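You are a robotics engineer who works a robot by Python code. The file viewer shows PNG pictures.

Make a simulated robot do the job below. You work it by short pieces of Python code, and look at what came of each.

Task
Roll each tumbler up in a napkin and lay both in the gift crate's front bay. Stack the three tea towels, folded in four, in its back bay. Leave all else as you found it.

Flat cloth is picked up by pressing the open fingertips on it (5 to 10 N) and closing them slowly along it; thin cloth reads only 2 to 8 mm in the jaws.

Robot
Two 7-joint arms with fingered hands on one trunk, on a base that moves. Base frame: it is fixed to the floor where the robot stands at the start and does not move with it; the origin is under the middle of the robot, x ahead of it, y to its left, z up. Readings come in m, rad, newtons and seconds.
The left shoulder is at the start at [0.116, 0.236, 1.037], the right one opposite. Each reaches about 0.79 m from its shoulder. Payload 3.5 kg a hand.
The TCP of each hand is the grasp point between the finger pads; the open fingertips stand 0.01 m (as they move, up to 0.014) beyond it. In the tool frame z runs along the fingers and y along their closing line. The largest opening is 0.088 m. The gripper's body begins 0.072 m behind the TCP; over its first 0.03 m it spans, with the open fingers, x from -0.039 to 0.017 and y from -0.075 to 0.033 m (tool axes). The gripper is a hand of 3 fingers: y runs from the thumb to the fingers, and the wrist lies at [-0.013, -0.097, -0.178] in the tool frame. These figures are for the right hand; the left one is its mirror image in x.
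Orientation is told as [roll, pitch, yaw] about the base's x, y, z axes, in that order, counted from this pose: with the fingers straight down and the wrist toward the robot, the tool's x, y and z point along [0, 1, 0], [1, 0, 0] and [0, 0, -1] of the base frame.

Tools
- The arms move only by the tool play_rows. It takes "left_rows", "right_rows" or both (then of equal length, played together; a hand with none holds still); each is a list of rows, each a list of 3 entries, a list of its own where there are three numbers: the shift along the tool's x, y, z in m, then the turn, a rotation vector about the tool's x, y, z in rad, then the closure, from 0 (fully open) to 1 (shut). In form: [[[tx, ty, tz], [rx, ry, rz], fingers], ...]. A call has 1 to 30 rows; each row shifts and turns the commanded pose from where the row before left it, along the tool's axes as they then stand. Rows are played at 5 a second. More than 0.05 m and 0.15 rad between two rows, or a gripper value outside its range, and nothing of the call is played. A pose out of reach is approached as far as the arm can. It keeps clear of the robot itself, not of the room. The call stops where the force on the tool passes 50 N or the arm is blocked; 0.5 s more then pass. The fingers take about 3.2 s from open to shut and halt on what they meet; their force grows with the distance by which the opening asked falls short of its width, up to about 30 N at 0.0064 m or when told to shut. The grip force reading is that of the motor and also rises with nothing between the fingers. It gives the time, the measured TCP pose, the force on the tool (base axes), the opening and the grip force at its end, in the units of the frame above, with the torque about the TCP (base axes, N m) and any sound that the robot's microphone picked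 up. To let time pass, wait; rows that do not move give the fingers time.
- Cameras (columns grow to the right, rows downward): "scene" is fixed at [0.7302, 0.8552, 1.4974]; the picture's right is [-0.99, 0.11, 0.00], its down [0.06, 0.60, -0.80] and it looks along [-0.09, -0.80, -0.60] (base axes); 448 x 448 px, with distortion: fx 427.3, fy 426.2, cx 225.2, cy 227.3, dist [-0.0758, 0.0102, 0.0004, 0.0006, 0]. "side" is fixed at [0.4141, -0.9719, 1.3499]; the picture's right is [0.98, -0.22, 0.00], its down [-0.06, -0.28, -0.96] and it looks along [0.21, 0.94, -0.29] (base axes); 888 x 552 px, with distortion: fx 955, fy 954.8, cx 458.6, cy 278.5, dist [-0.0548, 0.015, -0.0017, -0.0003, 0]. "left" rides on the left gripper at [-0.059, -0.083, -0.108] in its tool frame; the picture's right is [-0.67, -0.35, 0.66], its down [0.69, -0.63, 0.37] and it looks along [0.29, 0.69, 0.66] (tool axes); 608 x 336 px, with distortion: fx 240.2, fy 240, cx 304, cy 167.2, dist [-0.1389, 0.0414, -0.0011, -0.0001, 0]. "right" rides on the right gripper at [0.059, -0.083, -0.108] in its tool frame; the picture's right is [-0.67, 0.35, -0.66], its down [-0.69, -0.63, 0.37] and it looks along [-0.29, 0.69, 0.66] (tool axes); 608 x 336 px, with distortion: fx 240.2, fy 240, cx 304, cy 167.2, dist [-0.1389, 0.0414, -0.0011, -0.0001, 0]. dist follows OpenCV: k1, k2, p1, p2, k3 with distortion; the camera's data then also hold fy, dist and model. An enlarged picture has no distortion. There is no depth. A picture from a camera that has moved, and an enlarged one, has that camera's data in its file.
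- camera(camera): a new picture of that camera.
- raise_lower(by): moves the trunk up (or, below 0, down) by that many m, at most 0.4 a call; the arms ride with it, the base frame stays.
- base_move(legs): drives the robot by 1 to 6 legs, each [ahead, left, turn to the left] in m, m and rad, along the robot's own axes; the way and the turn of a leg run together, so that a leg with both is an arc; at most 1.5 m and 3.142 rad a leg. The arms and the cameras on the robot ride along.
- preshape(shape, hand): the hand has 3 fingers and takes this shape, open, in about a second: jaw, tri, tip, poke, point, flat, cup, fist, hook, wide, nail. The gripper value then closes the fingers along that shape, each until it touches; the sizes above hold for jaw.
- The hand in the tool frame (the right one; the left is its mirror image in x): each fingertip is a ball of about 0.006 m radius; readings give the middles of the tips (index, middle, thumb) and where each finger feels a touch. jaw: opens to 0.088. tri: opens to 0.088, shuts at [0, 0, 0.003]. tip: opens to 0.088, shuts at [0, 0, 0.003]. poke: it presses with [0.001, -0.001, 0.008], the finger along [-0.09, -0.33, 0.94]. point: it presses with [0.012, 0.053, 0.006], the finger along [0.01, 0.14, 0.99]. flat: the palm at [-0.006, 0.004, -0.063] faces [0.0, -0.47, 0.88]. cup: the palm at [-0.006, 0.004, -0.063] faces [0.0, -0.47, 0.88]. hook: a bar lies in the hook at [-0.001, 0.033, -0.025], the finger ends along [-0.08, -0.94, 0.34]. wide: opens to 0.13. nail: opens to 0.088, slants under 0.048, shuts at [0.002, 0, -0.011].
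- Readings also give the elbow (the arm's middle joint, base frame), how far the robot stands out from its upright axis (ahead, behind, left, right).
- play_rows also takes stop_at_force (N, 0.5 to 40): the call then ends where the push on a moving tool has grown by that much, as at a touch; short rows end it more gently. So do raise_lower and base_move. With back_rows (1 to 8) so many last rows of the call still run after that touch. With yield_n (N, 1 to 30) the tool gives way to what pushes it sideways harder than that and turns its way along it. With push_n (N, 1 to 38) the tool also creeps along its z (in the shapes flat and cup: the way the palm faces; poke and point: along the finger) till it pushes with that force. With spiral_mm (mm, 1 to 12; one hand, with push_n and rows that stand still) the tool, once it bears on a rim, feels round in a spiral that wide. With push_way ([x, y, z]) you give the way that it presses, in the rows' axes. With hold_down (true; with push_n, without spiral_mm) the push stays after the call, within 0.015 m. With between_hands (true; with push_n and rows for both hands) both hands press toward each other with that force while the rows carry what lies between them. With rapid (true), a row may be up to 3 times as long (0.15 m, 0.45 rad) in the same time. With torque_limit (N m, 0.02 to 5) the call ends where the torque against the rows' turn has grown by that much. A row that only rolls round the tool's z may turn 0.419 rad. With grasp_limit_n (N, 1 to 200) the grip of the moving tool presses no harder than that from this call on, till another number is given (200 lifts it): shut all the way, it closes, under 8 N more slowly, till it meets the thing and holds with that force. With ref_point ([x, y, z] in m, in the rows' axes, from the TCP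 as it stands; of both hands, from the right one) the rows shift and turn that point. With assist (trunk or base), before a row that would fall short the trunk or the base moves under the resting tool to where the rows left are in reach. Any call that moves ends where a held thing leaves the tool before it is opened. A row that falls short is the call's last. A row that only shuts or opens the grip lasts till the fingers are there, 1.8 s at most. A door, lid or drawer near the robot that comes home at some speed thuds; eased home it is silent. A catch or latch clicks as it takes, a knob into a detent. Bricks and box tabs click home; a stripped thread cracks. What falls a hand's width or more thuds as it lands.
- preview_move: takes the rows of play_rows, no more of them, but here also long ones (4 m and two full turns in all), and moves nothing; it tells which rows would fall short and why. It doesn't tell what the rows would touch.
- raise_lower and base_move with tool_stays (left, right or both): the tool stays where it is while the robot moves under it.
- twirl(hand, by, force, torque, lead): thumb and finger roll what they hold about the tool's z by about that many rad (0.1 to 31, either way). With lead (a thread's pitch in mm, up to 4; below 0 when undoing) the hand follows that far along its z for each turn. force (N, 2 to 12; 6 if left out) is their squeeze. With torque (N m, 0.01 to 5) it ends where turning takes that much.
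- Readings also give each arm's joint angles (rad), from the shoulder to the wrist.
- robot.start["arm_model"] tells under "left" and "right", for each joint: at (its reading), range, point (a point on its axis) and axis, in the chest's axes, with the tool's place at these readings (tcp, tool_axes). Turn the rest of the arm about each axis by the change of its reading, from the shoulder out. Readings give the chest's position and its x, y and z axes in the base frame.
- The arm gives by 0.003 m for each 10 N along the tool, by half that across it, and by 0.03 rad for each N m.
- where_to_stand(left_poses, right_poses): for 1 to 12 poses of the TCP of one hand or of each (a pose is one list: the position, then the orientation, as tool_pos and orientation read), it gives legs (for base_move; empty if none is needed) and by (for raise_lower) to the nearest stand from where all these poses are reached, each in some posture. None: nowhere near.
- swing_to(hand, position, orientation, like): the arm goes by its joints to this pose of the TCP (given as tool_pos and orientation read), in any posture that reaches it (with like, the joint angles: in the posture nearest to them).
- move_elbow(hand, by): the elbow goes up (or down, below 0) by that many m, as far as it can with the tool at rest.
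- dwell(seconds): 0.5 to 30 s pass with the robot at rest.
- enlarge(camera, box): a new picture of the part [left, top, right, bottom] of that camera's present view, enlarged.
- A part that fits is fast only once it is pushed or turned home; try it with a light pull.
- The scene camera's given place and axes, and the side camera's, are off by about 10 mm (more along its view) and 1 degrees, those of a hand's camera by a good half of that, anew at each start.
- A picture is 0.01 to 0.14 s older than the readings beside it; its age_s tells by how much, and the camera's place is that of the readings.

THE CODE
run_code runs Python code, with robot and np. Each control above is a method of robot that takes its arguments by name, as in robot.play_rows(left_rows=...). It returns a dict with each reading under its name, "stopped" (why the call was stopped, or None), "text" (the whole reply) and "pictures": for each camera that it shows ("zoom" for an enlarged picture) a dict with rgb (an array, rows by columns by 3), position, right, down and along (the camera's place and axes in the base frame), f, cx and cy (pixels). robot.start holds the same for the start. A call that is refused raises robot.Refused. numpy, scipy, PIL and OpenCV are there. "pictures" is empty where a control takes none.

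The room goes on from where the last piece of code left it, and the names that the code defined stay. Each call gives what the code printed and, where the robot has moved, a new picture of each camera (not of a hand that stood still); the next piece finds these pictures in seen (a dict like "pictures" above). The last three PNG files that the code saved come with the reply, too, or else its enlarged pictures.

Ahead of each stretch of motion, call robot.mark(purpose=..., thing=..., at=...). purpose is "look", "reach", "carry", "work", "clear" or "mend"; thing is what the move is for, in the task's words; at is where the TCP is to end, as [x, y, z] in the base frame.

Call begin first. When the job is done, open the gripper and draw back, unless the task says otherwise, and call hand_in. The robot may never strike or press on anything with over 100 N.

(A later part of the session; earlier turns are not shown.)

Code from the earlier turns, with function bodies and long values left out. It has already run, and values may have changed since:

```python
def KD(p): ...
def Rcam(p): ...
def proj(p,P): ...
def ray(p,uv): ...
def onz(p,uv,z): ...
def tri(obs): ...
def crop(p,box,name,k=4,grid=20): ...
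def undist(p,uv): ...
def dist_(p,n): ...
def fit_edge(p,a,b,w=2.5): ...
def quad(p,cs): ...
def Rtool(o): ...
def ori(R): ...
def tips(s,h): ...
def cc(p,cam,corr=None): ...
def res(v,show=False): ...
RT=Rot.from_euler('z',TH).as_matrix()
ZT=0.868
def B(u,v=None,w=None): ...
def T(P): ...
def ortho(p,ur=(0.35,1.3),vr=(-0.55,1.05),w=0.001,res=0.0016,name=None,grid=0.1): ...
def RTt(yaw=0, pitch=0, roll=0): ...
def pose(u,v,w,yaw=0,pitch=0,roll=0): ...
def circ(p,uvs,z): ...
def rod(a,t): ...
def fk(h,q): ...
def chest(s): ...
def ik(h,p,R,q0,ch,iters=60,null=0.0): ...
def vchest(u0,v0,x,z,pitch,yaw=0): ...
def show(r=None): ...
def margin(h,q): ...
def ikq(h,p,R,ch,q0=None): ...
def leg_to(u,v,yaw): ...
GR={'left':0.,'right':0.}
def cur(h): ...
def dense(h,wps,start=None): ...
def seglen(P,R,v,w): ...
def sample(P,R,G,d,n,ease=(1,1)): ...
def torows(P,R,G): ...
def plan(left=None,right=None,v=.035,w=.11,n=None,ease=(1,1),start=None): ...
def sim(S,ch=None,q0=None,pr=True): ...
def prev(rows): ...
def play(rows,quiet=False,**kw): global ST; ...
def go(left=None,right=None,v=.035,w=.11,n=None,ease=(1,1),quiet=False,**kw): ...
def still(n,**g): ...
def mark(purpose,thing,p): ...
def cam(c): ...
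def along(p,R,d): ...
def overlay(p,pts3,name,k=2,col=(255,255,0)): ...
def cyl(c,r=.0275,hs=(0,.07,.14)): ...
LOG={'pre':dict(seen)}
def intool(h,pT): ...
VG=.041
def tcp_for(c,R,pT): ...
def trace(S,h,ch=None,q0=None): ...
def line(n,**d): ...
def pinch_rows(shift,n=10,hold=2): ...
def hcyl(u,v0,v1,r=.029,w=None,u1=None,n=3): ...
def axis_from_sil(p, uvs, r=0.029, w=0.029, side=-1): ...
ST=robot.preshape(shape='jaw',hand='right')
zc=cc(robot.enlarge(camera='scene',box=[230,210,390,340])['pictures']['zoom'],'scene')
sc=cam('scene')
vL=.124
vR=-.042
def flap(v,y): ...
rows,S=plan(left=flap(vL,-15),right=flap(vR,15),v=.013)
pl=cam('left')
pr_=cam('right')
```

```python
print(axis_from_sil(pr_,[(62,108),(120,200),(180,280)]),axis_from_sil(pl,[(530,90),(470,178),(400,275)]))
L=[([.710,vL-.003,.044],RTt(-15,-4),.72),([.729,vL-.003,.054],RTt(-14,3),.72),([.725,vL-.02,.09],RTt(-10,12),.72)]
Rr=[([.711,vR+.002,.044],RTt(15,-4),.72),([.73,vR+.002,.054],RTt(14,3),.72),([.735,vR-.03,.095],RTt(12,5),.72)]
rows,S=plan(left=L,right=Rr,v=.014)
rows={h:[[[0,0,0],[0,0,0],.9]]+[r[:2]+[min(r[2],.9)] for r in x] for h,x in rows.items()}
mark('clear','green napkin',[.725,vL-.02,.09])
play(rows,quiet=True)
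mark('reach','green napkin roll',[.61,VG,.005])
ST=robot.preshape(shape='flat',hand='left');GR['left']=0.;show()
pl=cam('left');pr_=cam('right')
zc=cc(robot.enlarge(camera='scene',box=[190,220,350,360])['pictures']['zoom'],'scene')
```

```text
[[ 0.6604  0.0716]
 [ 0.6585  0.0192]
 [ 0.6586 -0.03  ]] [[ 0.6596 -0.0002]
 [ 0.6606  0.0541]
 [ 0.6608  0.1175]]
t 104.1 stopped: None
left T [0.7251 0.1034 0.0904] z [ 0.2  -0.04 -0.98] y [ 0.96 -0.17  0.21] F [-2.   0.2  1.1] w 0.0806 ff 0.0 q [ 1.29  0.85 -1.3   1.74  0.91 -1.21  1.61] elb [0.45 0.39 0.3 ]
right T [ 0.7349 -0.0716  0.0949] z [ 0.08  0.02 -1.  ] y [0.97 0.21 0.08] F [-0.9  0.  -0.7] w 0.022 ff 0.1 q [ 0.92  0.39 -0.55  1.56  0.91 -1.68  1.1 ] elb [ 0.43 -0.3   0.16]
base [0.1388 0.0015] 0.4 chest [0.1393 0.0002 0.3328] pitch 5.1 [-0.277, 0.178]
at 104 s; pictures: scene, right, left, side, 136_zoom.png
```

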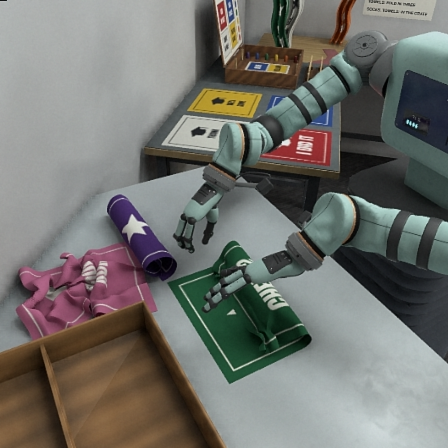

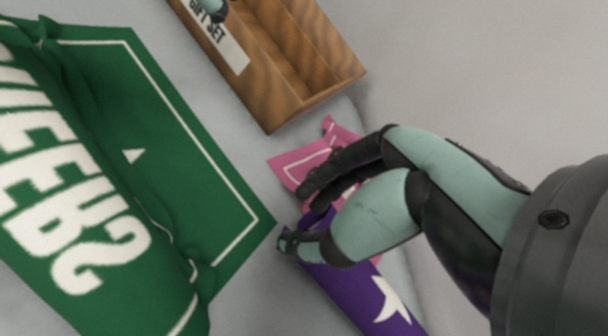

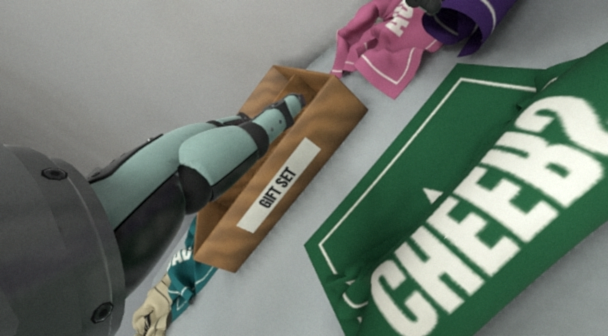

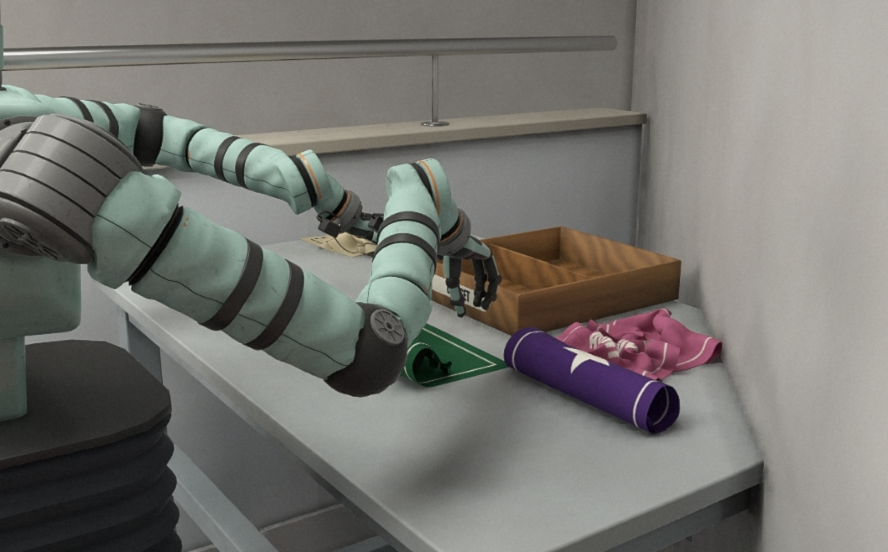

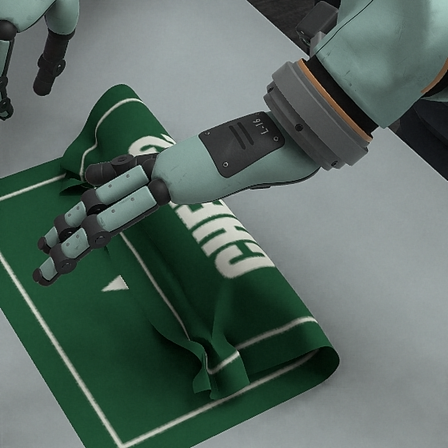

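```python
RfL=RTt(0,29)
L=[([.665,.07,.07],RTt(-4,22),0),([.612,.047,.035],RTt(0,28),0),([.606,.045,.005],RfL,0)]
Rr=[([.755,-.14,.105],RTt(8,7),.45),([.78,-.215,.105],RTt(3,10),.2),([.787,-.235,.10],RTt(2,10),.0)]
rows,S=plan(left=L,right=Rr,v=.03);sim(S);prev(rows)
mark('reach','green napkin roll',[.606,.045,.003])
play(rows,quiet=True)
mark('work','roll the green tumbler in its napkin',[.78,.045,.006])
play(still(5,left=0),push_n=5);print(T(tips(ST,'left')),ST.get('left_touch'))
R=cur('left')[1]
dz=[0,0,.0005,.0005,.0005,.0005,.0005,.0005,.0005]+[0]*8
rows={'left':[[(R.T@RT@np.array([.0102,0,z])).tolist(),[0,0,0],0.] for z in dz]}
play(rows,push_n=5);print(T(tips(ST,'left')),ST.get('left_touch'))
zd=cc(robot.enlarge(camera='side',box=[380,290,560,420])['pictures']['zoom'],'side')
zc=cc(robot.enlarge(camera='scene',box=[150,230,310,390])['pictures']['zoom'],'scene')
```

```text
left n 8 err 0.000 margin 0.48 low elbow [0.39 0.34 0.13] low wrist 0.114 q [ 0.78  0.53 -1.27  1.97  0.22 -1.82  2.1 ]
right n 8 err 0.000 margin 0.80 low elbow [ 0.43 -0.3   0.16] low wrist 0.261 q [ 0.84  0.66 -0.42  1.48  0.91 -1.41  0.93]
preview: every row is in reach
left fingertips at the last pose, as now bent (base frame): [[0.599, 0.291, 0.925], [0.6, 0.312, 0.923], [0.575, 0.249, 0.927]]
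right fingertips at the last pose, as now bent (base frame): [[0.83, 0.1, 0.967], [0.836, 0.087, 0.968], [0.799, 0.08, 0.962]]
t 108.5 stopped: None
left T [0.6069 0.0457 0.0036] z [ 0.49  0.   -0.87] y [ 0.87 -0.    0.49] F [-0.5 -1.3  4.8] w 0.0 ff 0.1 q [ 0.95  0.57 -1.45  1.96  0.35 -1.89  2.31] elb [0.42 0.34 0.17]
right T [ 0.7858 -0.2349  0.0997] z [ 0.17  0.01 -0.99] y [0.98 0.03 0.17] F [-0.4 -0.4  1.3] w 0.0812 ff 0.1 q [ 0.84  0.63 -0.39  1.48  0.89 -1.43  0.91] elb [ 0.41 -0.37  0.18]
base [0.1388 0.0015] 0.4 chest [ 0.1384 -0.0008  0.3326] pitch 5.1 [-0.277, 0.178]
left_mean force : [-0.41, -1.5, 3.98]
left_touch : [[-0.01, 0.0749, -0.0186], None, None]
right_mean force : [-0.08, -0.65, 1.44]
left joints allow a turn about the tool's z of : [3.665, -1.222]
[[0.6679 0.0346 0.0611]
 [0.677  0.0541 0.0606]
 [0.6285 0.0121 0.0616]] [[-0.01, 0.0749, -0.0186], None, None]
t 112.5 stopped: None
left T [0.78   0.0459 0.007 ] z [ 0.48  0.01 -0.88] y [ 0.88 -0.    0.48] F [-2.6  0.1  3. ] w 0.0806 ff 0.1 q [ 1.19  0.46 -1.42  1.31  0.32 -1.23  2.05] elb [0.47 0.29 0.22]
right T [ 0.7859 -0.2349  0.0998] z [ 0.17  0.01 -0.99] y [0.98 0.03 0.17] F [-0.4 -0.8  1.6] w 0.0812 ff 0.1 q [ 0.84  0.63 -0.39  1.48  0.89 -1.43  0.92] elb [ 0.41 -0.37  0.18]
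base [0.1388 0.0015] 0.4 chest [ 0.1391 -0.0007  0.3326] pitch 5.1 [-0.277, 0.178]
left_touch : [None, None, [-0.0127, -0.0133, -0.064]]
left joints allow a turn about the tool's z of : [2.094, -1.396]
[[0.8414 0.0347 0.064 ]
 [0.8504 0.0542 0.0635]
 [0.8029 0.0126 0.065 ]] [None, None, [-0.0127, -0.0133, -0.064]]
at 113 s; pictures: scene, right, left, side, 142_zoom.png, 143_zoom.png
```

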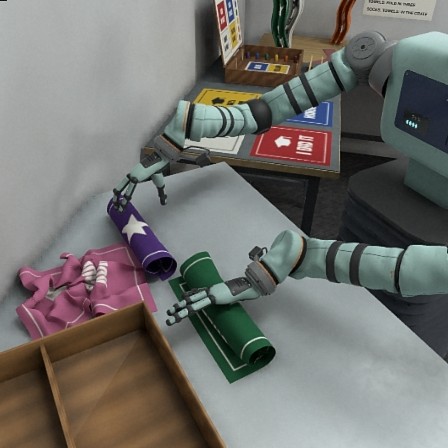

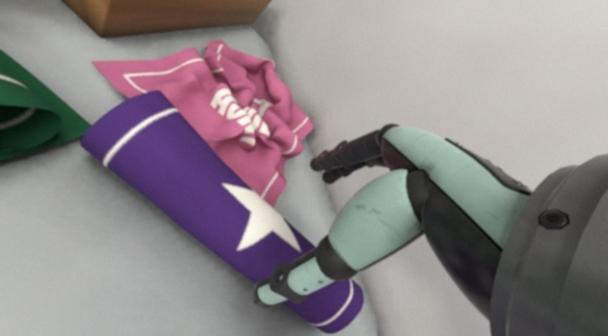

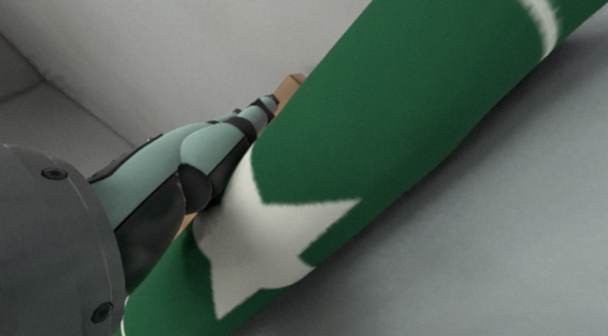

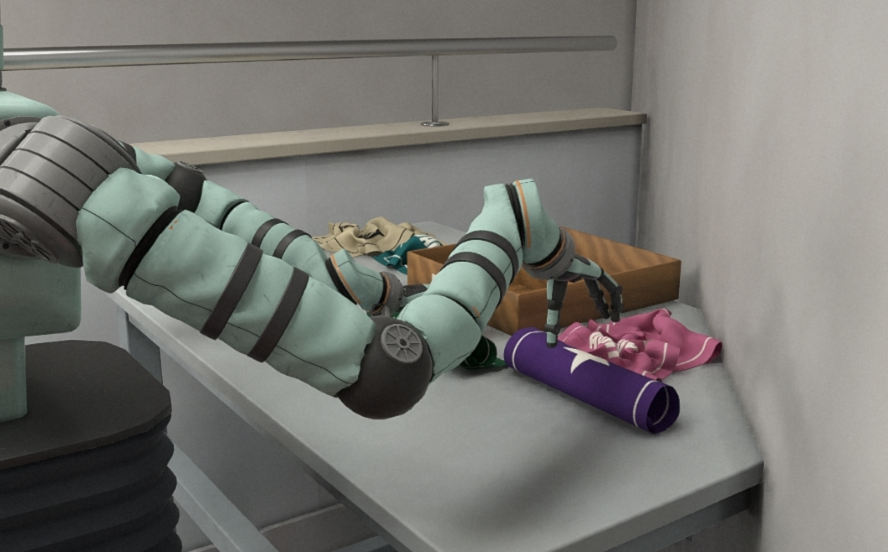

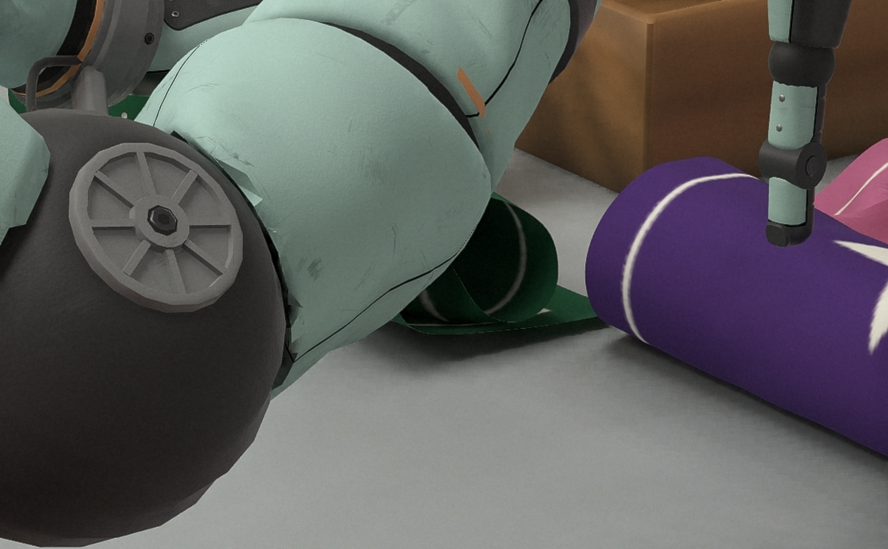

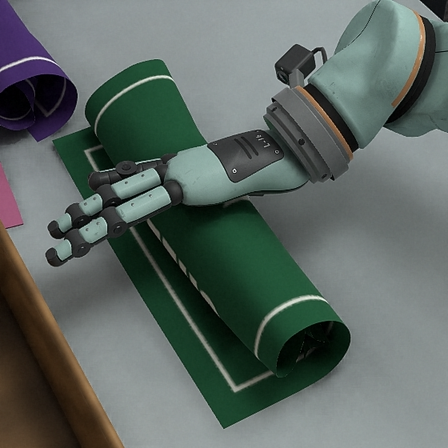

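```python
a=axis_from_sil(zc,[(105,160),(175,258),(225,322)],r=.031,w=.031,side=1);b=axis_from_sil(zc,[(185,102),(262,217),(310,280)],r=.031,w=.031,side=-1);print(a,b)
ug=(a[:,0].mean()+b[:,0].mean())/2;print(ug,T(onz(zc,[(53,139),(223,428)],ZT+.001)))
u1=ug-.056
mark('work','roll the green tumbler in its napkin',[.78,.045,.006])
go(left=[([.777,.045,.02],RfL,0),([u1+.01,.045,.022],RfL,0),([u1,.045,.007],RfL,0)],v=.022,quiet=True)
play(still(4,left=0),push_n=5);print(T(tips(ST,'left')),ST.get('left_touch'))
d=.785-T(ST['left_tool_pos'])[0]
play(line(10,left=[d,0,.001]),push_n=5);print(T(tips(ST,'left')),ST.get('left_touch'))
zc=cc(robot.enlarge(camera='scene',box=[130,230,290,390])['pictures']['zoom'],'scene')
```

```text
[[ 0.7434 -0.0426]
 [ 0.7408  0.0571]
 [ 0.7371  0.1151]] [[ 0.7353 -0.0447]
 [ 0.7426  0.0724]
 [ 0.7429  0.129 ]]
0.7403580977404278 [[ 0.7896 -0.0967  0.001 ]
 [ 0.7963  0.1668  0.001 ]]
t 116.0 stopped: None
left T [0.6847 0.0454 0.0037] z [ 0.49  0.   -0.87] y [0.87 0.   0.49] F [-0.1 -0.5  3.1] w 0.0806 ff 0.0 q [ 1.03  0.55 -1.38  1.71  0.3  -1.59  2.17] elb [0.44 0.33 0.19]
right T [ 0.7859 -0.2349  0.0997] z [ 0.17  0.01 -0.99] y [0.98 0.03 0.17] F [-0.8 -0.7  1. ] w 0.0812 ff 0.1 q [ 0.84  0.63 -0.39  1.48  0.89 -1.43  0.92] elb [ 0.41 -0.37  0.18]
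base [0.1388 0.0015] 0.4 chest [ 0.1391 -0.0008  0.3326] pitch 5.1 [-0.276, 0.178]
left_mean force : [-0.31, -0.42, 2.96]
right_mean force : [-0.63, -0.82, 0.93]
left joints allow a turn about the tool's z of : [4.014, -1.396]
[[0.7455 0.0345 0.0613]
 [0.7546 0.054  0.0608]
 [0.7069 0.0112 0.0601]] None
t 118.5 stopped: None
left T [0.7845 0.0452 0.0063] z [ 0.49 -0.   -0.87] y [0.87 0.   0.49] F [-1.4  1.3  7.8] w 0.0806 ff 0.1 q [ 1.16  0.44 -1.38  1.28  0.28 -1.2   2.02] elb [0.46 0.29 0.21]
right T [ 0.7857 -0.2349  0.0998] z [ 0.17  0.01 -0.99] y [0.98 0.03 0.17] F [-1.  -0.4  0.2] w 0.0812 ff 0.1 q [ 0.84  0.63 -0.39  1.48  0.89 -1.43  0.92] elb [ 0.41 -0.37  0.18]
base [0.1388 0.0015] 0.4 chest [ 0.1386 -0.0008  0.3326] pitch 5.1 [-0.276, 0.178]
left_touch : [None, None, [-0.0254, 0.0181, -0.0473]]
left joints allow a turn about the tool's z of : [2.094, -1.396]
[[0.8454 0.0346 0.064 ]
 [0.8544 0.0541 0.0634]
 [0.8067 0.0121 0.0628]] [None, None, [-0.0254, 0.0181, -0.0473]]
at 119 s; pictures: scene, left, side, 148_zoom.png
```

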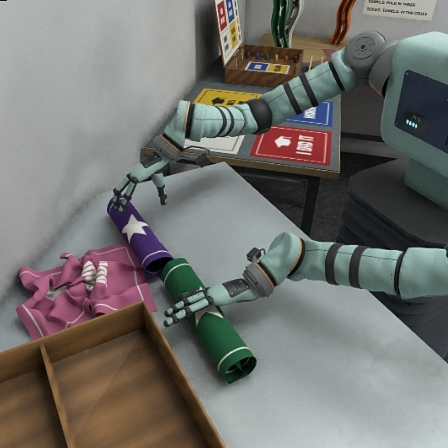

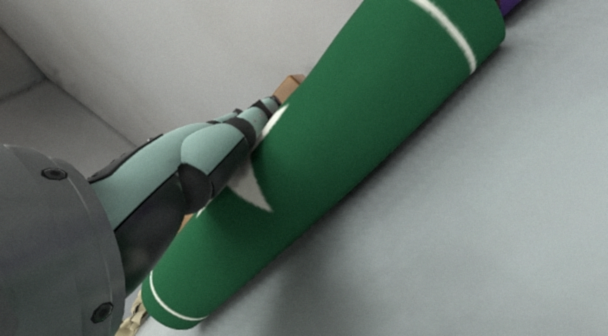

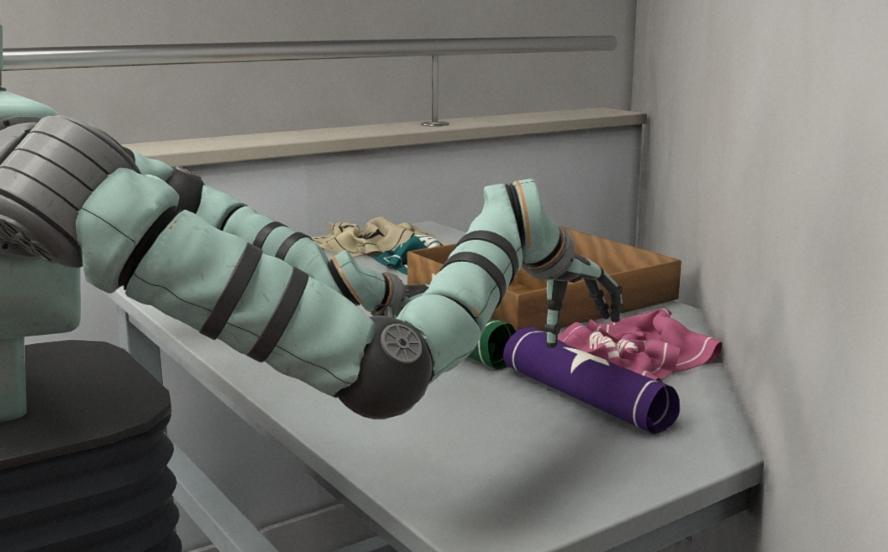

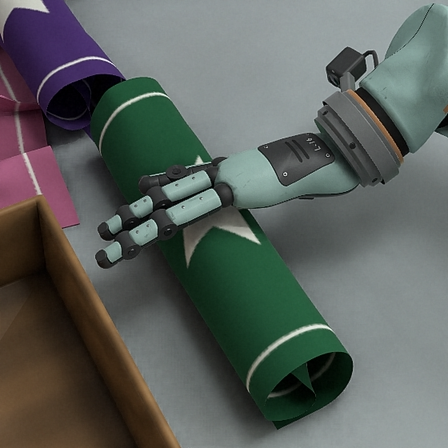

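```python
mark('reach','green roll',[.785,.04,.10])
go(left=[([.783,.045,.03],RTt(0,27),0),([.778,.04,.10],RTt(0,12),0)],v=.025,quiet=True)
ST=robot.preshape(shape='jaw',hand='left');GR['left']=0.;show()
sc=cam('scene');pl=cam('left');pr_=cam('right')
ortho(sc,ur=(.68,.92),vr=(-.42,.25),w=.031,res=.0007,grid=.05,name='a.png')
ortho(pl,ur=(.68,1.3),vr=(-.15,.8),w=.005,res=.001,grid=.05,name='b.png');
LOG['rolls']=dict(seen)
```

```text
t 121.6 stopped: None
left T [0.778  0.0394 0.0974] z [ 0.21  0.01 -0.98] y [ 0.98 -0.    0.21] F [-0.4  0.6  0.1] w 0.0824 ff 0.0 q [ 1.36  0.53 -1.24  1.37  0.94 -1.38  1.69] elb [0.49 0.29 0.28]
right T [ 0.786  -0.235   0.0997] z [ 0.17  0.01 -0.99] y [0.98 0.03 0.17] F [-1.8 -0.2  1. ] w 0.0812 ff 0.0 q [ 0.84  0.63 -0.39  1.48  0.89 -1.44  0.92] elb [ 0.41 -0.37  0.18]
base [0.1388 0.0015] 0.4 chest [ 0.1395 -0.0009  0.3327] pitch 5.1 [-0.276, 0.178]
at 122 s; pictures: scene, left, side, a.png, b.png
```

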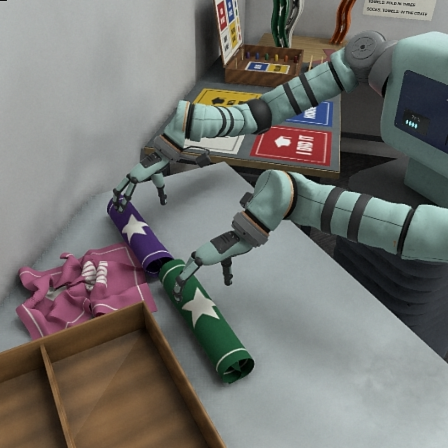

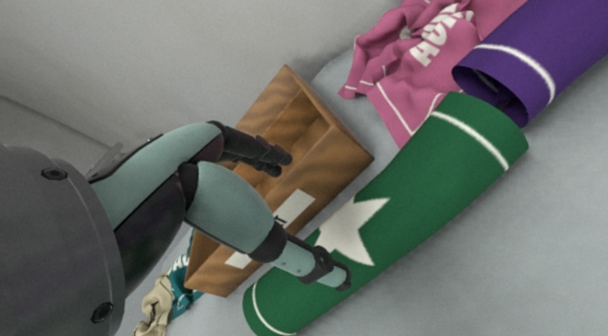

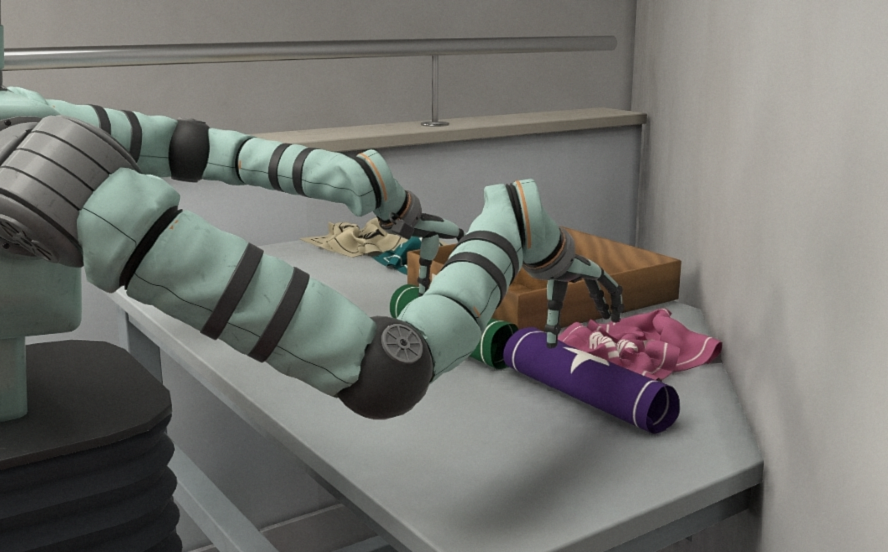

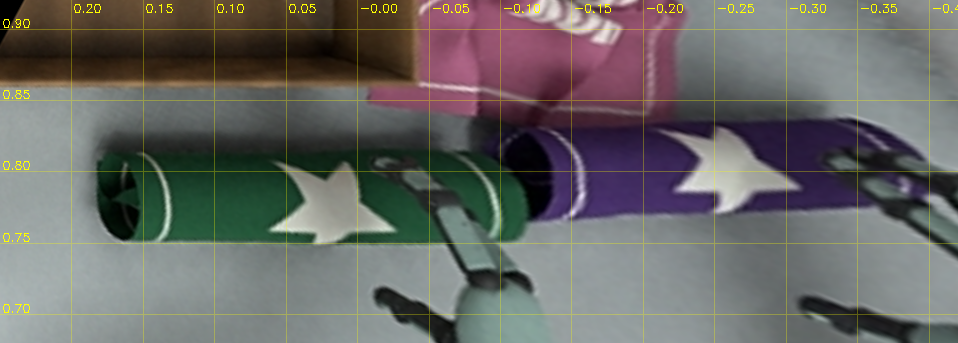

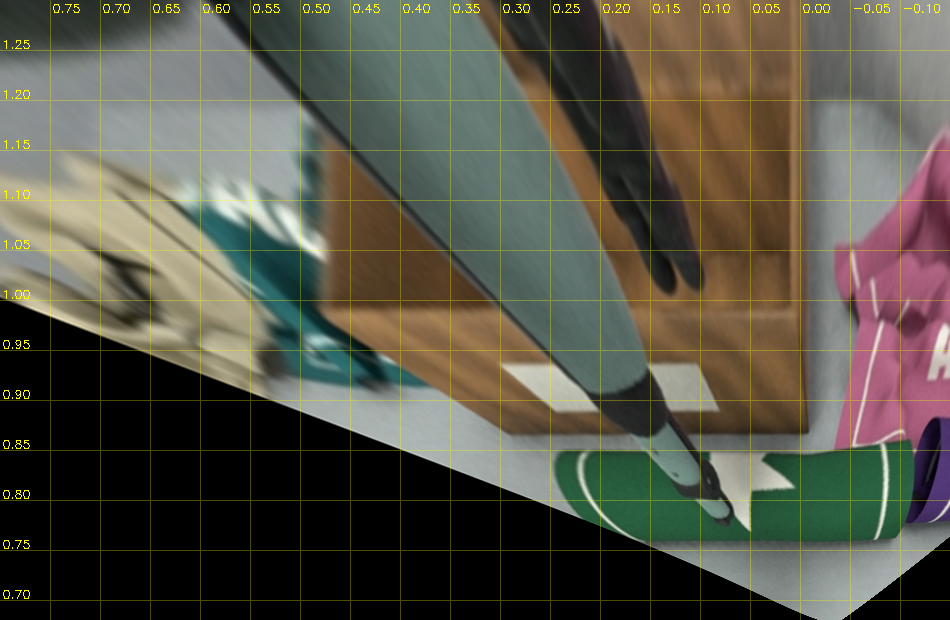

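```python
RkL=RTt(0,10);RkR=RTt(2,3)
cG=np.array([.782,.040,.0305]);cP=np.array([.802,-.234,.0305])
kL=along(cG,RkL,[0,0,.002]);kR=along(cP,RkR,[0,0,.002])
rows,S=plan(left=[(kL+[-.002,0,.035],RkL,.06),(kL,RkL,.08)],right=[(kR+[-.001,0,.04],RkR,.06),(kR,RkR,.08)],v=.018);sim(S)
for h in rows: rows[h]+= [[[0,0,0],[0,0,0],.6]]*2
mark('reach','both rolls',kL)
play(rows,grasp_limit_n=18);
for h in GR: print(ST[h+'_fingertips'])
zc=cc(robot.enlarge(camera='scene',box=[90,180,290,390])['pictures']['zoom'],'scene')
```

```text
left n 6 err 0.000 margin 0.84 low elbow [0.48 0.27 0.24] low wrist 0.189 q [ 1.26  0.44 -1.25  1.21  0.83 -1.24  1.63]
right n 6 err 0.000 margin 0.96 low elbow [ 0.42 -0.35  0.17] low wrist 0.204 q [ 0.89  0.56 -0.46  1.2   0.89 -1.29  0.79]
t 125.8 stopped: None
left T [0.7822 0.0395 0.0288] z [ 0.17 -0.01 -0.99] y [0.99 0.   0.17] F [-1.2 -1.1  4.4] w 0.0516 ff 17.9 q [ 1.29  0.45 -1.3   1.21  0.85 -1.21  1.65] elb [0.48 0.28 0.25]
right T [ 0.8028 -0.2343  0.0291] z [ 0.05  0.   -1.  ] y [1.   0.03 0.05] F [0.3 0.3 2.6] w 0.049 ff 18.3 q [ 0.88  0.55 -0.44  1.19  0.88 -1.29  0.78] elb [ 0.42 -0.35  0.17]
base [0.1388 0.0015] 0.4 chest [ 0.1395 -0.0008  0.3326] pitch 5.1 [-0.276, 0.178]
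left_mean force : [-0.86, -1.65, 4.58]
left_touch : [[-0.0054, 0.0263, 0.0025], None, [0.0003, -0.03, 0.0014]]
right_mean force : [0.5, 0.16, 2.14]
right_touch : [[0.0063, 0.03, 0.0028], [-0.0094, 0.0297, 0.0033], [-0.0002, -0.0257, 0.0021]]
left joints allow a turn about the tool's z of : [0.698, -1.047]
right joints allow a turn about the tool's z of : [1.396, -1.047]
[[-0.0048, 0.03, 0.0032], [0.009, 0.0316, 0.0033], [0.0002, -0.0353, 0.0029]]
[[0.0046, 0.0342, 0.003], [-0.009, 0.0333, 0.0025], [-0.0001, -0.032, 0.002]]
at 126 s; pictures: scene, right, left, side, 157_zoom.png
```

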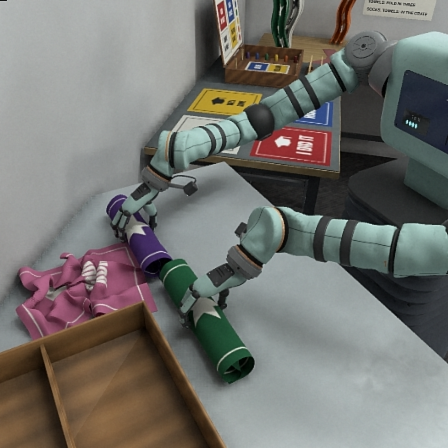

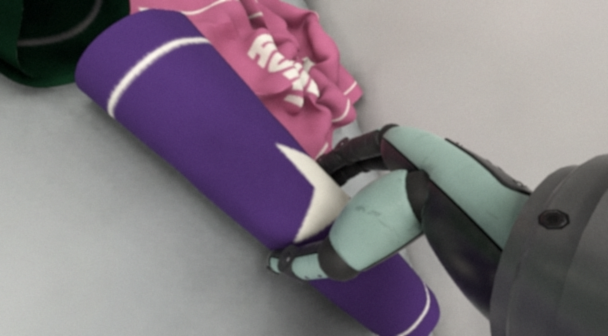

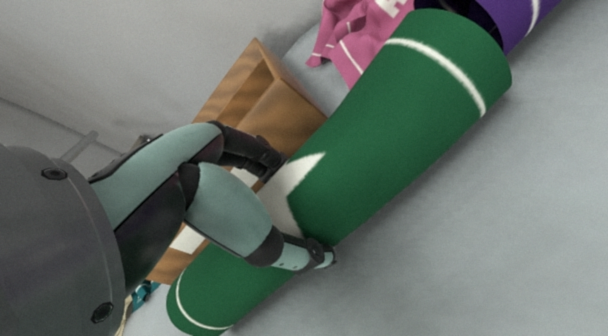

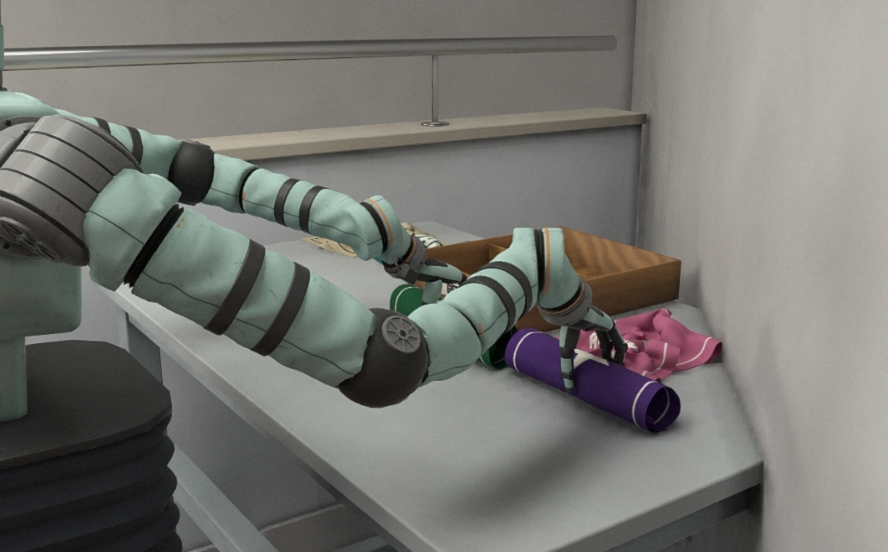

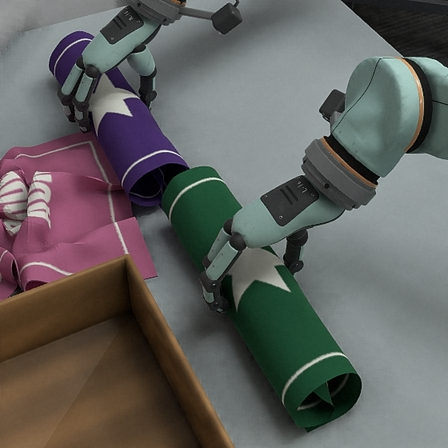

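```python
mark('carry','both rolls to the front bay',[.78,.04,.15])
go(left=[(kL+[0,0,.04],RkL),([.785,.035,.15],RTt(0,14))],right=[(kR+[0,-.003,.04],RkR),([.775,-.25,.15],RTt(2,5))],v=.022);
robot.enlarge(camera='side',box=[400,200,700,420]);
for h in GR: print(ST.get(h+'_touch'))
```

```text
t 128.2 stopped: None
left T [0.7846 0.0348 0.1506] z [ 0.24  0.   -0.97] y [ 0.97 -0.    0.24] F [-0.7  0.2 -1.7] w 0.0516 ff 18.2 q [ 1.44  0.55 -1.21  1.4   1.02 -1.44  1.68] elb [0.49 0.29 0.31]
right T [ 0.775  -0.25    0.1497] z [ 0.08  0.   -1.  ] y [1.   0.03 0.08] F [-0.2 -0.  -2.7] w 0.0476 ff 18.0 q [ 0.92  0.68 -0.33  1.5   1.11 -1.68  0.96] elb [ 0.42 -0.38  0.2 ]
base [0.1388 0.0015] 0.4 chest [ 0.1399 -0.001   0.3327] pitch 5.1 [-0.276, 0.178]
left_touch : [[-0.0041, 0.025, 0.0035], None, [0.0003, -0.0298, 0.0001]]
right_touch : [[0.0042, 0.0287, 0.0027], [-0.0093, 0.029, 0.0035], [0.0002, -0.0271, 0.0015]]
left joints allow a turn about the tool's z of : [1.745, -1.222]
right joints allow a turn about the tool's z of : [1.92, -1.571]
[[-0.0041, 0.025, 0.0035], None, [0.0003, -0.0298, 0.0001]]
[[0.0042, 0.0287, 0.0027], [-0.0093, 0.029, 0.0035], [0.0002, -0.0271, 0.0015]]
at 128 s; pictures: scene, right, left, side, 160_zoom.png
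```

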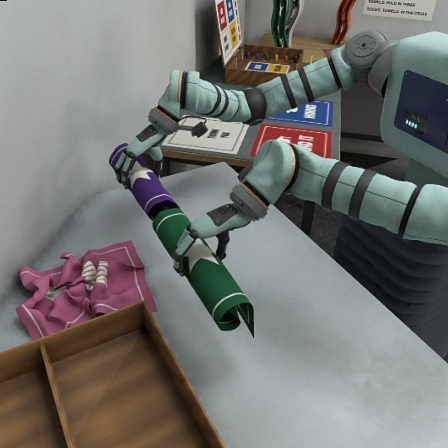

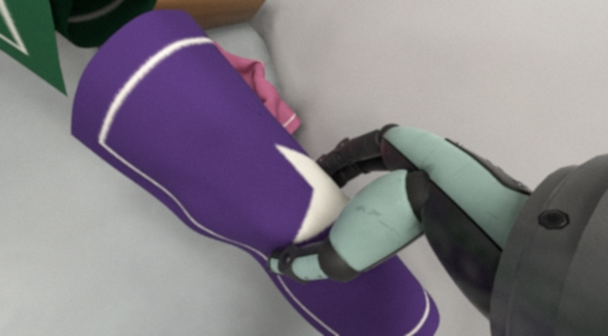

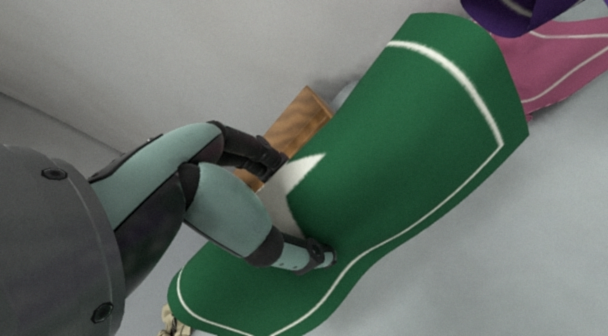

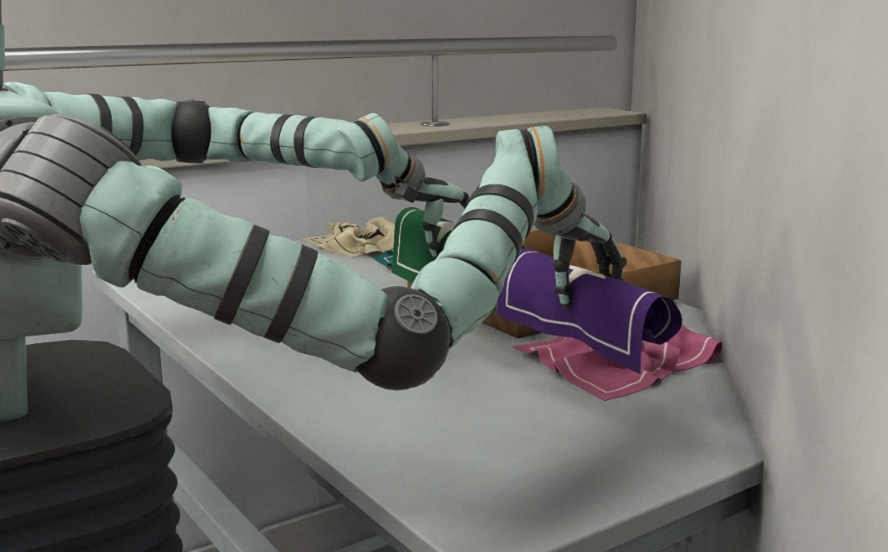

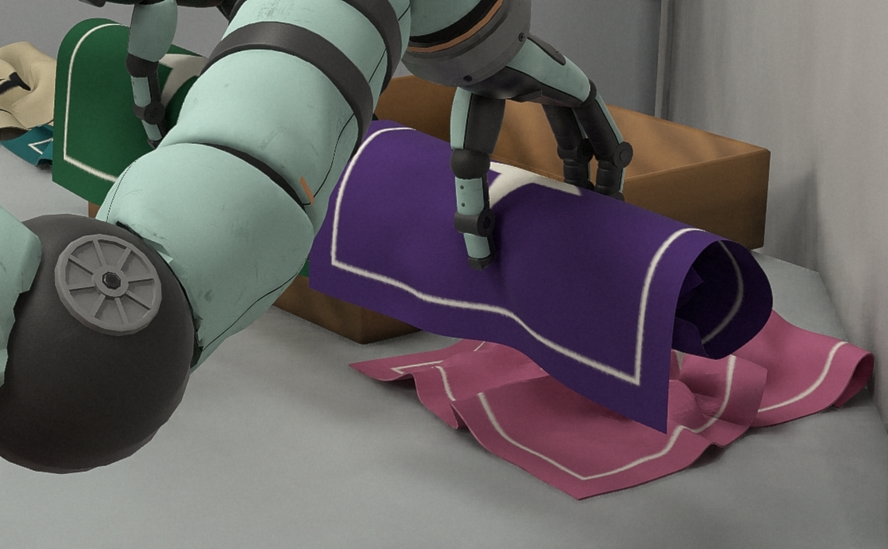

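```python
lg=leg_to(.185,.16,0);print(lg)
mark('carry','both rolls to the front bay',[.83,.19,.15])
ST=robot.base_move(legs=[lg]); show()
if not ST['stopped']:
    ST=robot.raise_lower(by=-.15,tool_stays='both'); show()
```

```text
[0.046695416125522214, 0.15837549389212202, -0.0067158646948939915]
t 134.2 stopped: None
left T [0.8323 0.1904 0.15  ] z [ 0.24  0.   -0.97] y [ 0.97 -0.01  0.24] F [-0.4 -1.1 -0.9] w 0.0516 ff 18.6 q [ 1.44  0.55 -1.21  1.4   1.02 -1.44  1.68] elb [0.54 0.45 0.31]
right T [ 0.8215 -0.0942  0.1496] z [ 0.08 -0.   -1.  ] y [1.   0.03 0.08] F [ 0.2 -1.2 -1. ] w 0.0476 ff 18.1 q [ 0.92  0.68 -0.33  1.5   1.11 -1.68  0.96] elb [ 0.47 -0.22  0.2 ]
base [0.1843 0.1595] -0.1 chest [0.1877 0.158  0.3328] pitch 5.1 [-0.277, 0.178]
left_touch : [[-0.0053, 0.0252, 0.0034], None, [-0.0013, -0.0305, 0.0008]]
right_touch : [[0.0047, 0.0284, 0.0034], [-0.0094, 0.0291, 0.0036], [0.0001, -0.0266, 0.0014]]
t 137.2 stopped: None
left T [0.832  0.1897 0.1518] z [ 0.24  0.   -0.97] y [ 0.97 -0.01  0.24] F [ 0.4  0.1 -2.1] w 0.0516 ff 18.0 q [ 1.86  0.74 -1.01  1.63  1.46 -1.91  1.81] elb [0.6  0.46 0.22]
right T [ 0.8212 -0.0951  0.1508] z [ 0.08  0.   -1.  ] y [1.   0.03 0.08] F [ 0.5 -0.7 -1. ] w 0.0476 ff 18.2 q [ 1.35  0.9  -0.23  1.7   1.65 -2.26  1.36] elb [ 0.55 -0.24  0.12]
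base [0.1841 0.1594] -0.1 chest [0.2469 0.1568 0.1718] pitch 16.5 [-0.127, 0.328]
left_touch : [[-0.0048, 0.0252, 0.0024], None, [-0.0011, -0.03, 0.0003]]
right_touch : [[0.0048, 0.0289, 0.0028], [-0.0087, 0.0285, 0.0031], [-0.0003, -0.0275, 0.0022]]
at 137 s; pictures: scene, right, left, side
```

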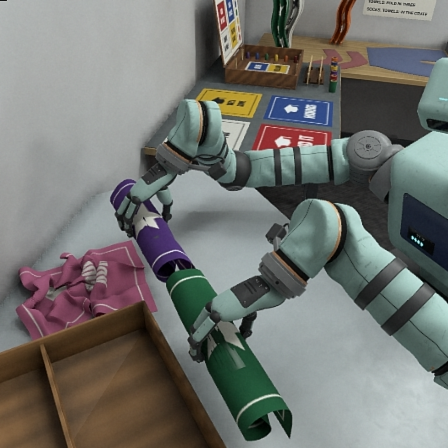

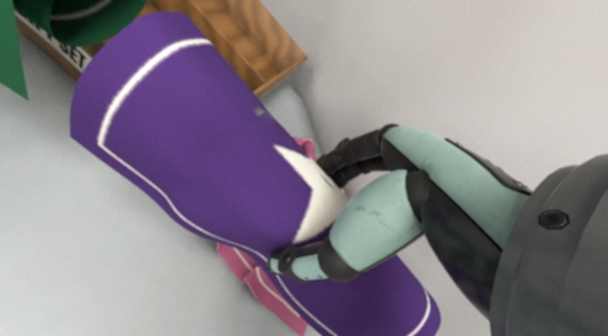

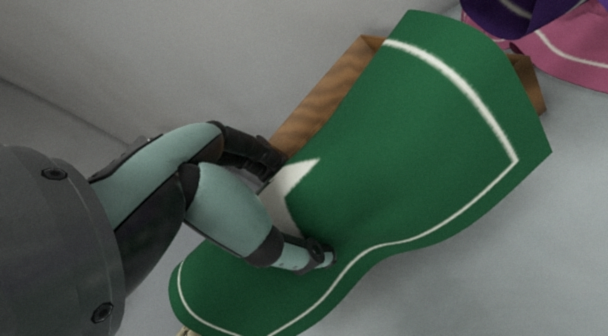

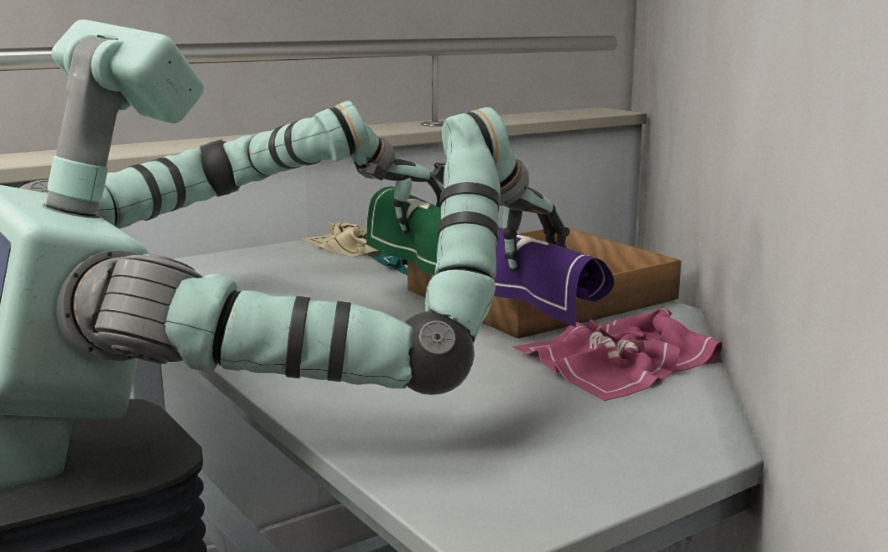

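```python
robot.enlarge(camera='scene',box=[150,260,320,448]);
robot.enlarge(camera='scene',box=[90,160,220,290]);
robot.enlarge(camera='side',box=[340,150,640,350]);
```

```text
at 141 s; pictures: 165_zoom.png, 166_zoom.png, 167_zoom.png
```

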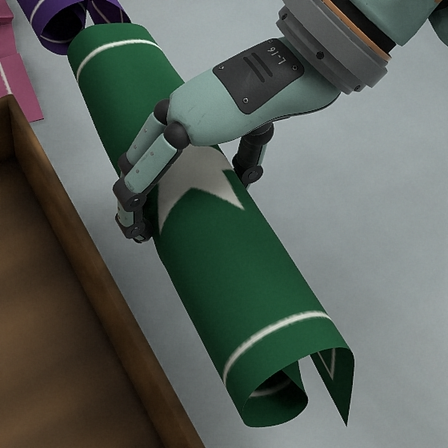

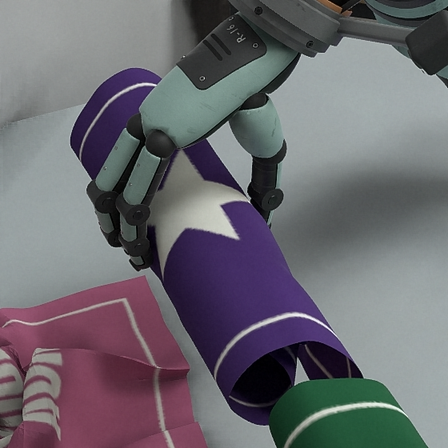

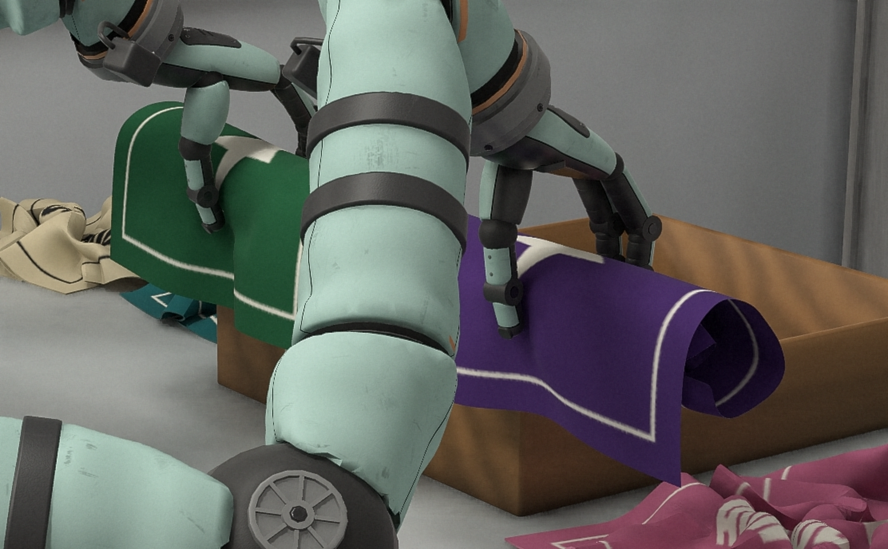

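```python
VC=.1465
rows,S=plan(left=[([.92,.175,.153],RTt(0,16)),([.982,VC,.135],RTt(0,18)),([.987,VC,.105],RTt(0,18))],v=.025);sim(S);prev(rows)
mark('carry','green roll to the front bay',[.987,VC,.105])
play(rows);
for P in[pose(1.002,VC,.04,0,20),pose(1.002,VC,.04,0,28),pose(1.002,VC,.12,0,28)]:
    q,e,J=ik('right',np.array(P[:3]),Rtool(P[3:]),ST['right_joint angles'],chest(ST),iters=100,null=.2);print(q.round(2),round(e,4),T(J[3]))
def box(u0,u1,v0,v1,w):
    t=np.linspace(0,1,30); return np.concatenate([np.c_[u0+(u1-u0)*t,np.full(30,v),np.full(30,w)] for v in(v0,v1)]+[np.c_[np.full(30,u),v0+(v1-v0)*t,np.full(30,w)] for u in(u0,u1)])
p=T(ST['left_tool_pos'])
overlay(cc(seen['left'],'left'),np.r_[box(.879,1.042,.002,.291,.069),hcyl(p[0],p[1]-.131,p[1]+.131,r=.032,w=p[2]+.002,n=2)],'a.png')
```

```text
left n 10 err 0.000 margin 0.52 low elbow [0.6  0.32 0.2 ] low wrist 0.246 q [ 1.93  0.27 -1.06  0.57  1.07 -1.2   1.17]
preview: every row is in reach
left fingertips at the last pose, as now bent (base frame): [[0.882, 0.525, 0.978], [0.878, 0.538, 0.979], [0.823, 0.505, 0.958]]
t 147.6 stopped: None
left T [0.9898 0.1453 0.103 ] z [ 0.31 -0.   -0.95] y [ 0.95 -0.    0.31] F [-1.8 -0.2 -1.2] w 0.0513 ff 17.8 q [ 1.94  0.24 -1.04  0.5   1.06 -1.17  1.13] elb [0.6  0.31 0.21]
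right T [ 0.8217 -0.0955  0.1489] z [ 0.08  0.   -1.  ] y [1.   0.03 0.08] F [0.1 0.2 0. ] w 0.0476 ff 17.9 q [ 1.35  0.9  -0.23  1.7   1.64 -2.26  1.36] elb [ 0.55 -0.24  0.12]
base [0.1841 0.1594] -0.1 chest [0.2472 0.1564 0.1718] pitch 16.6 [-0.127, 0.328]
left_touch : [[-0.0041, 0.0246, 0.0021], None, [-0.0012, -0.0288, -0.0005]]
right_touch : [[0.0052, 0.0293, 0.0027], [-0.0088, 0.0279, 0.0035], [0.0007, -0.0267, 0.001]]
left joints allow a turn about the tool's z of : [0.524, -0.175]
[ 1.73  0.21 -0.75  0.58  0.67 -1.11  1.1 ] 0.0 [ 0.6008 -0.0146  0.1462]
[ 1.62  0.25 -0.74  0.79  0.46 -1.1   1.23] 0.0 [ 0.5998 -0.0373  0.1147]
[ 1.75  0.28 -0.69  0.77  0.6  -1.21  1.16] 0.0 [ 0.6051 -0.0325  0.1586]
at 148 s; pictures: scene, left, side, a.png
```

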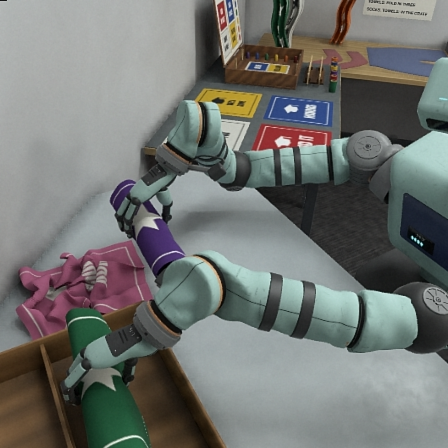

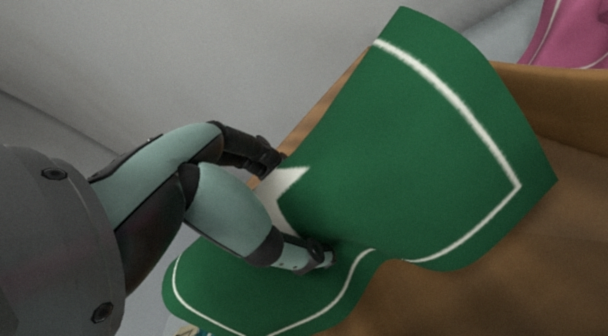

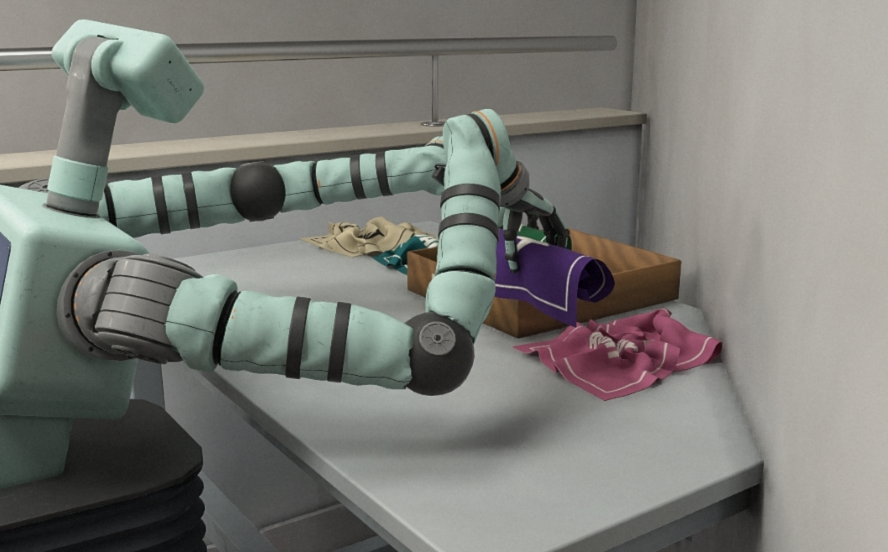

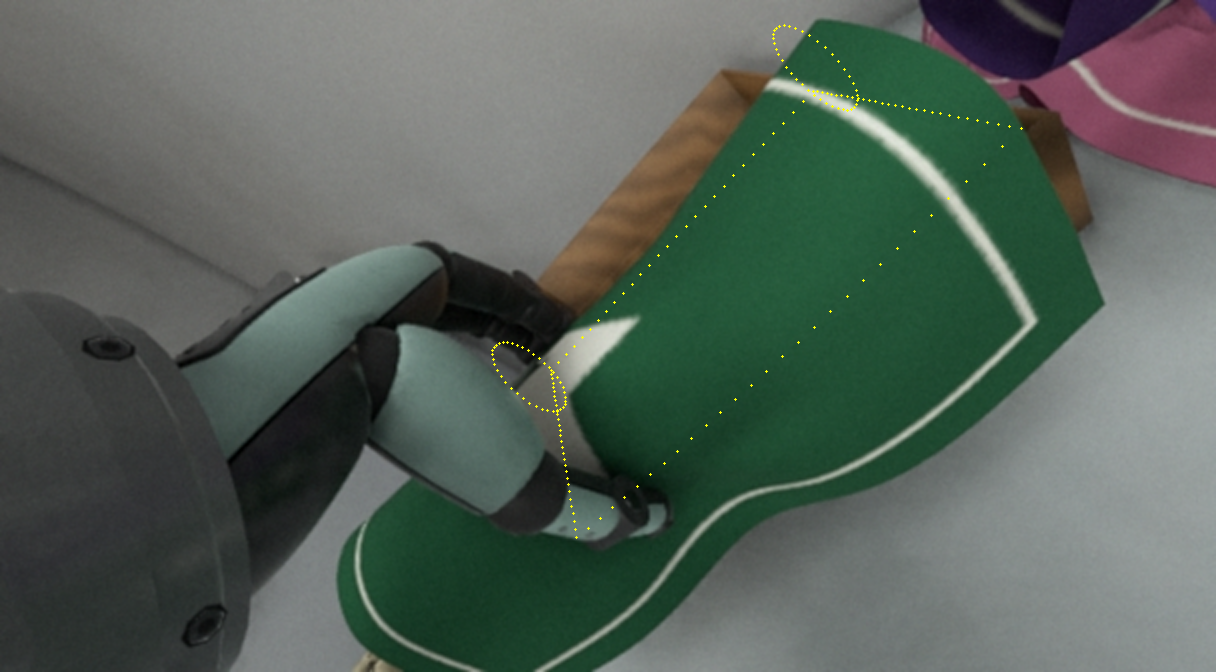

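```python
pl=cc(seen['left'],'left');sc=cc(seen['scene'],'scene')
pts3=np.r_[box(.879,1.042,.002,.291,.069),hcyl(p[0],p[1]-.131,p[1]+.131,r=.032,w=p[2]+.002,n=2)]
overlay(pl,pts3,'a.png');overlay(sc,pts3,'b.png')
```

```text
at 148 s; pictures: a.png, b.png
```

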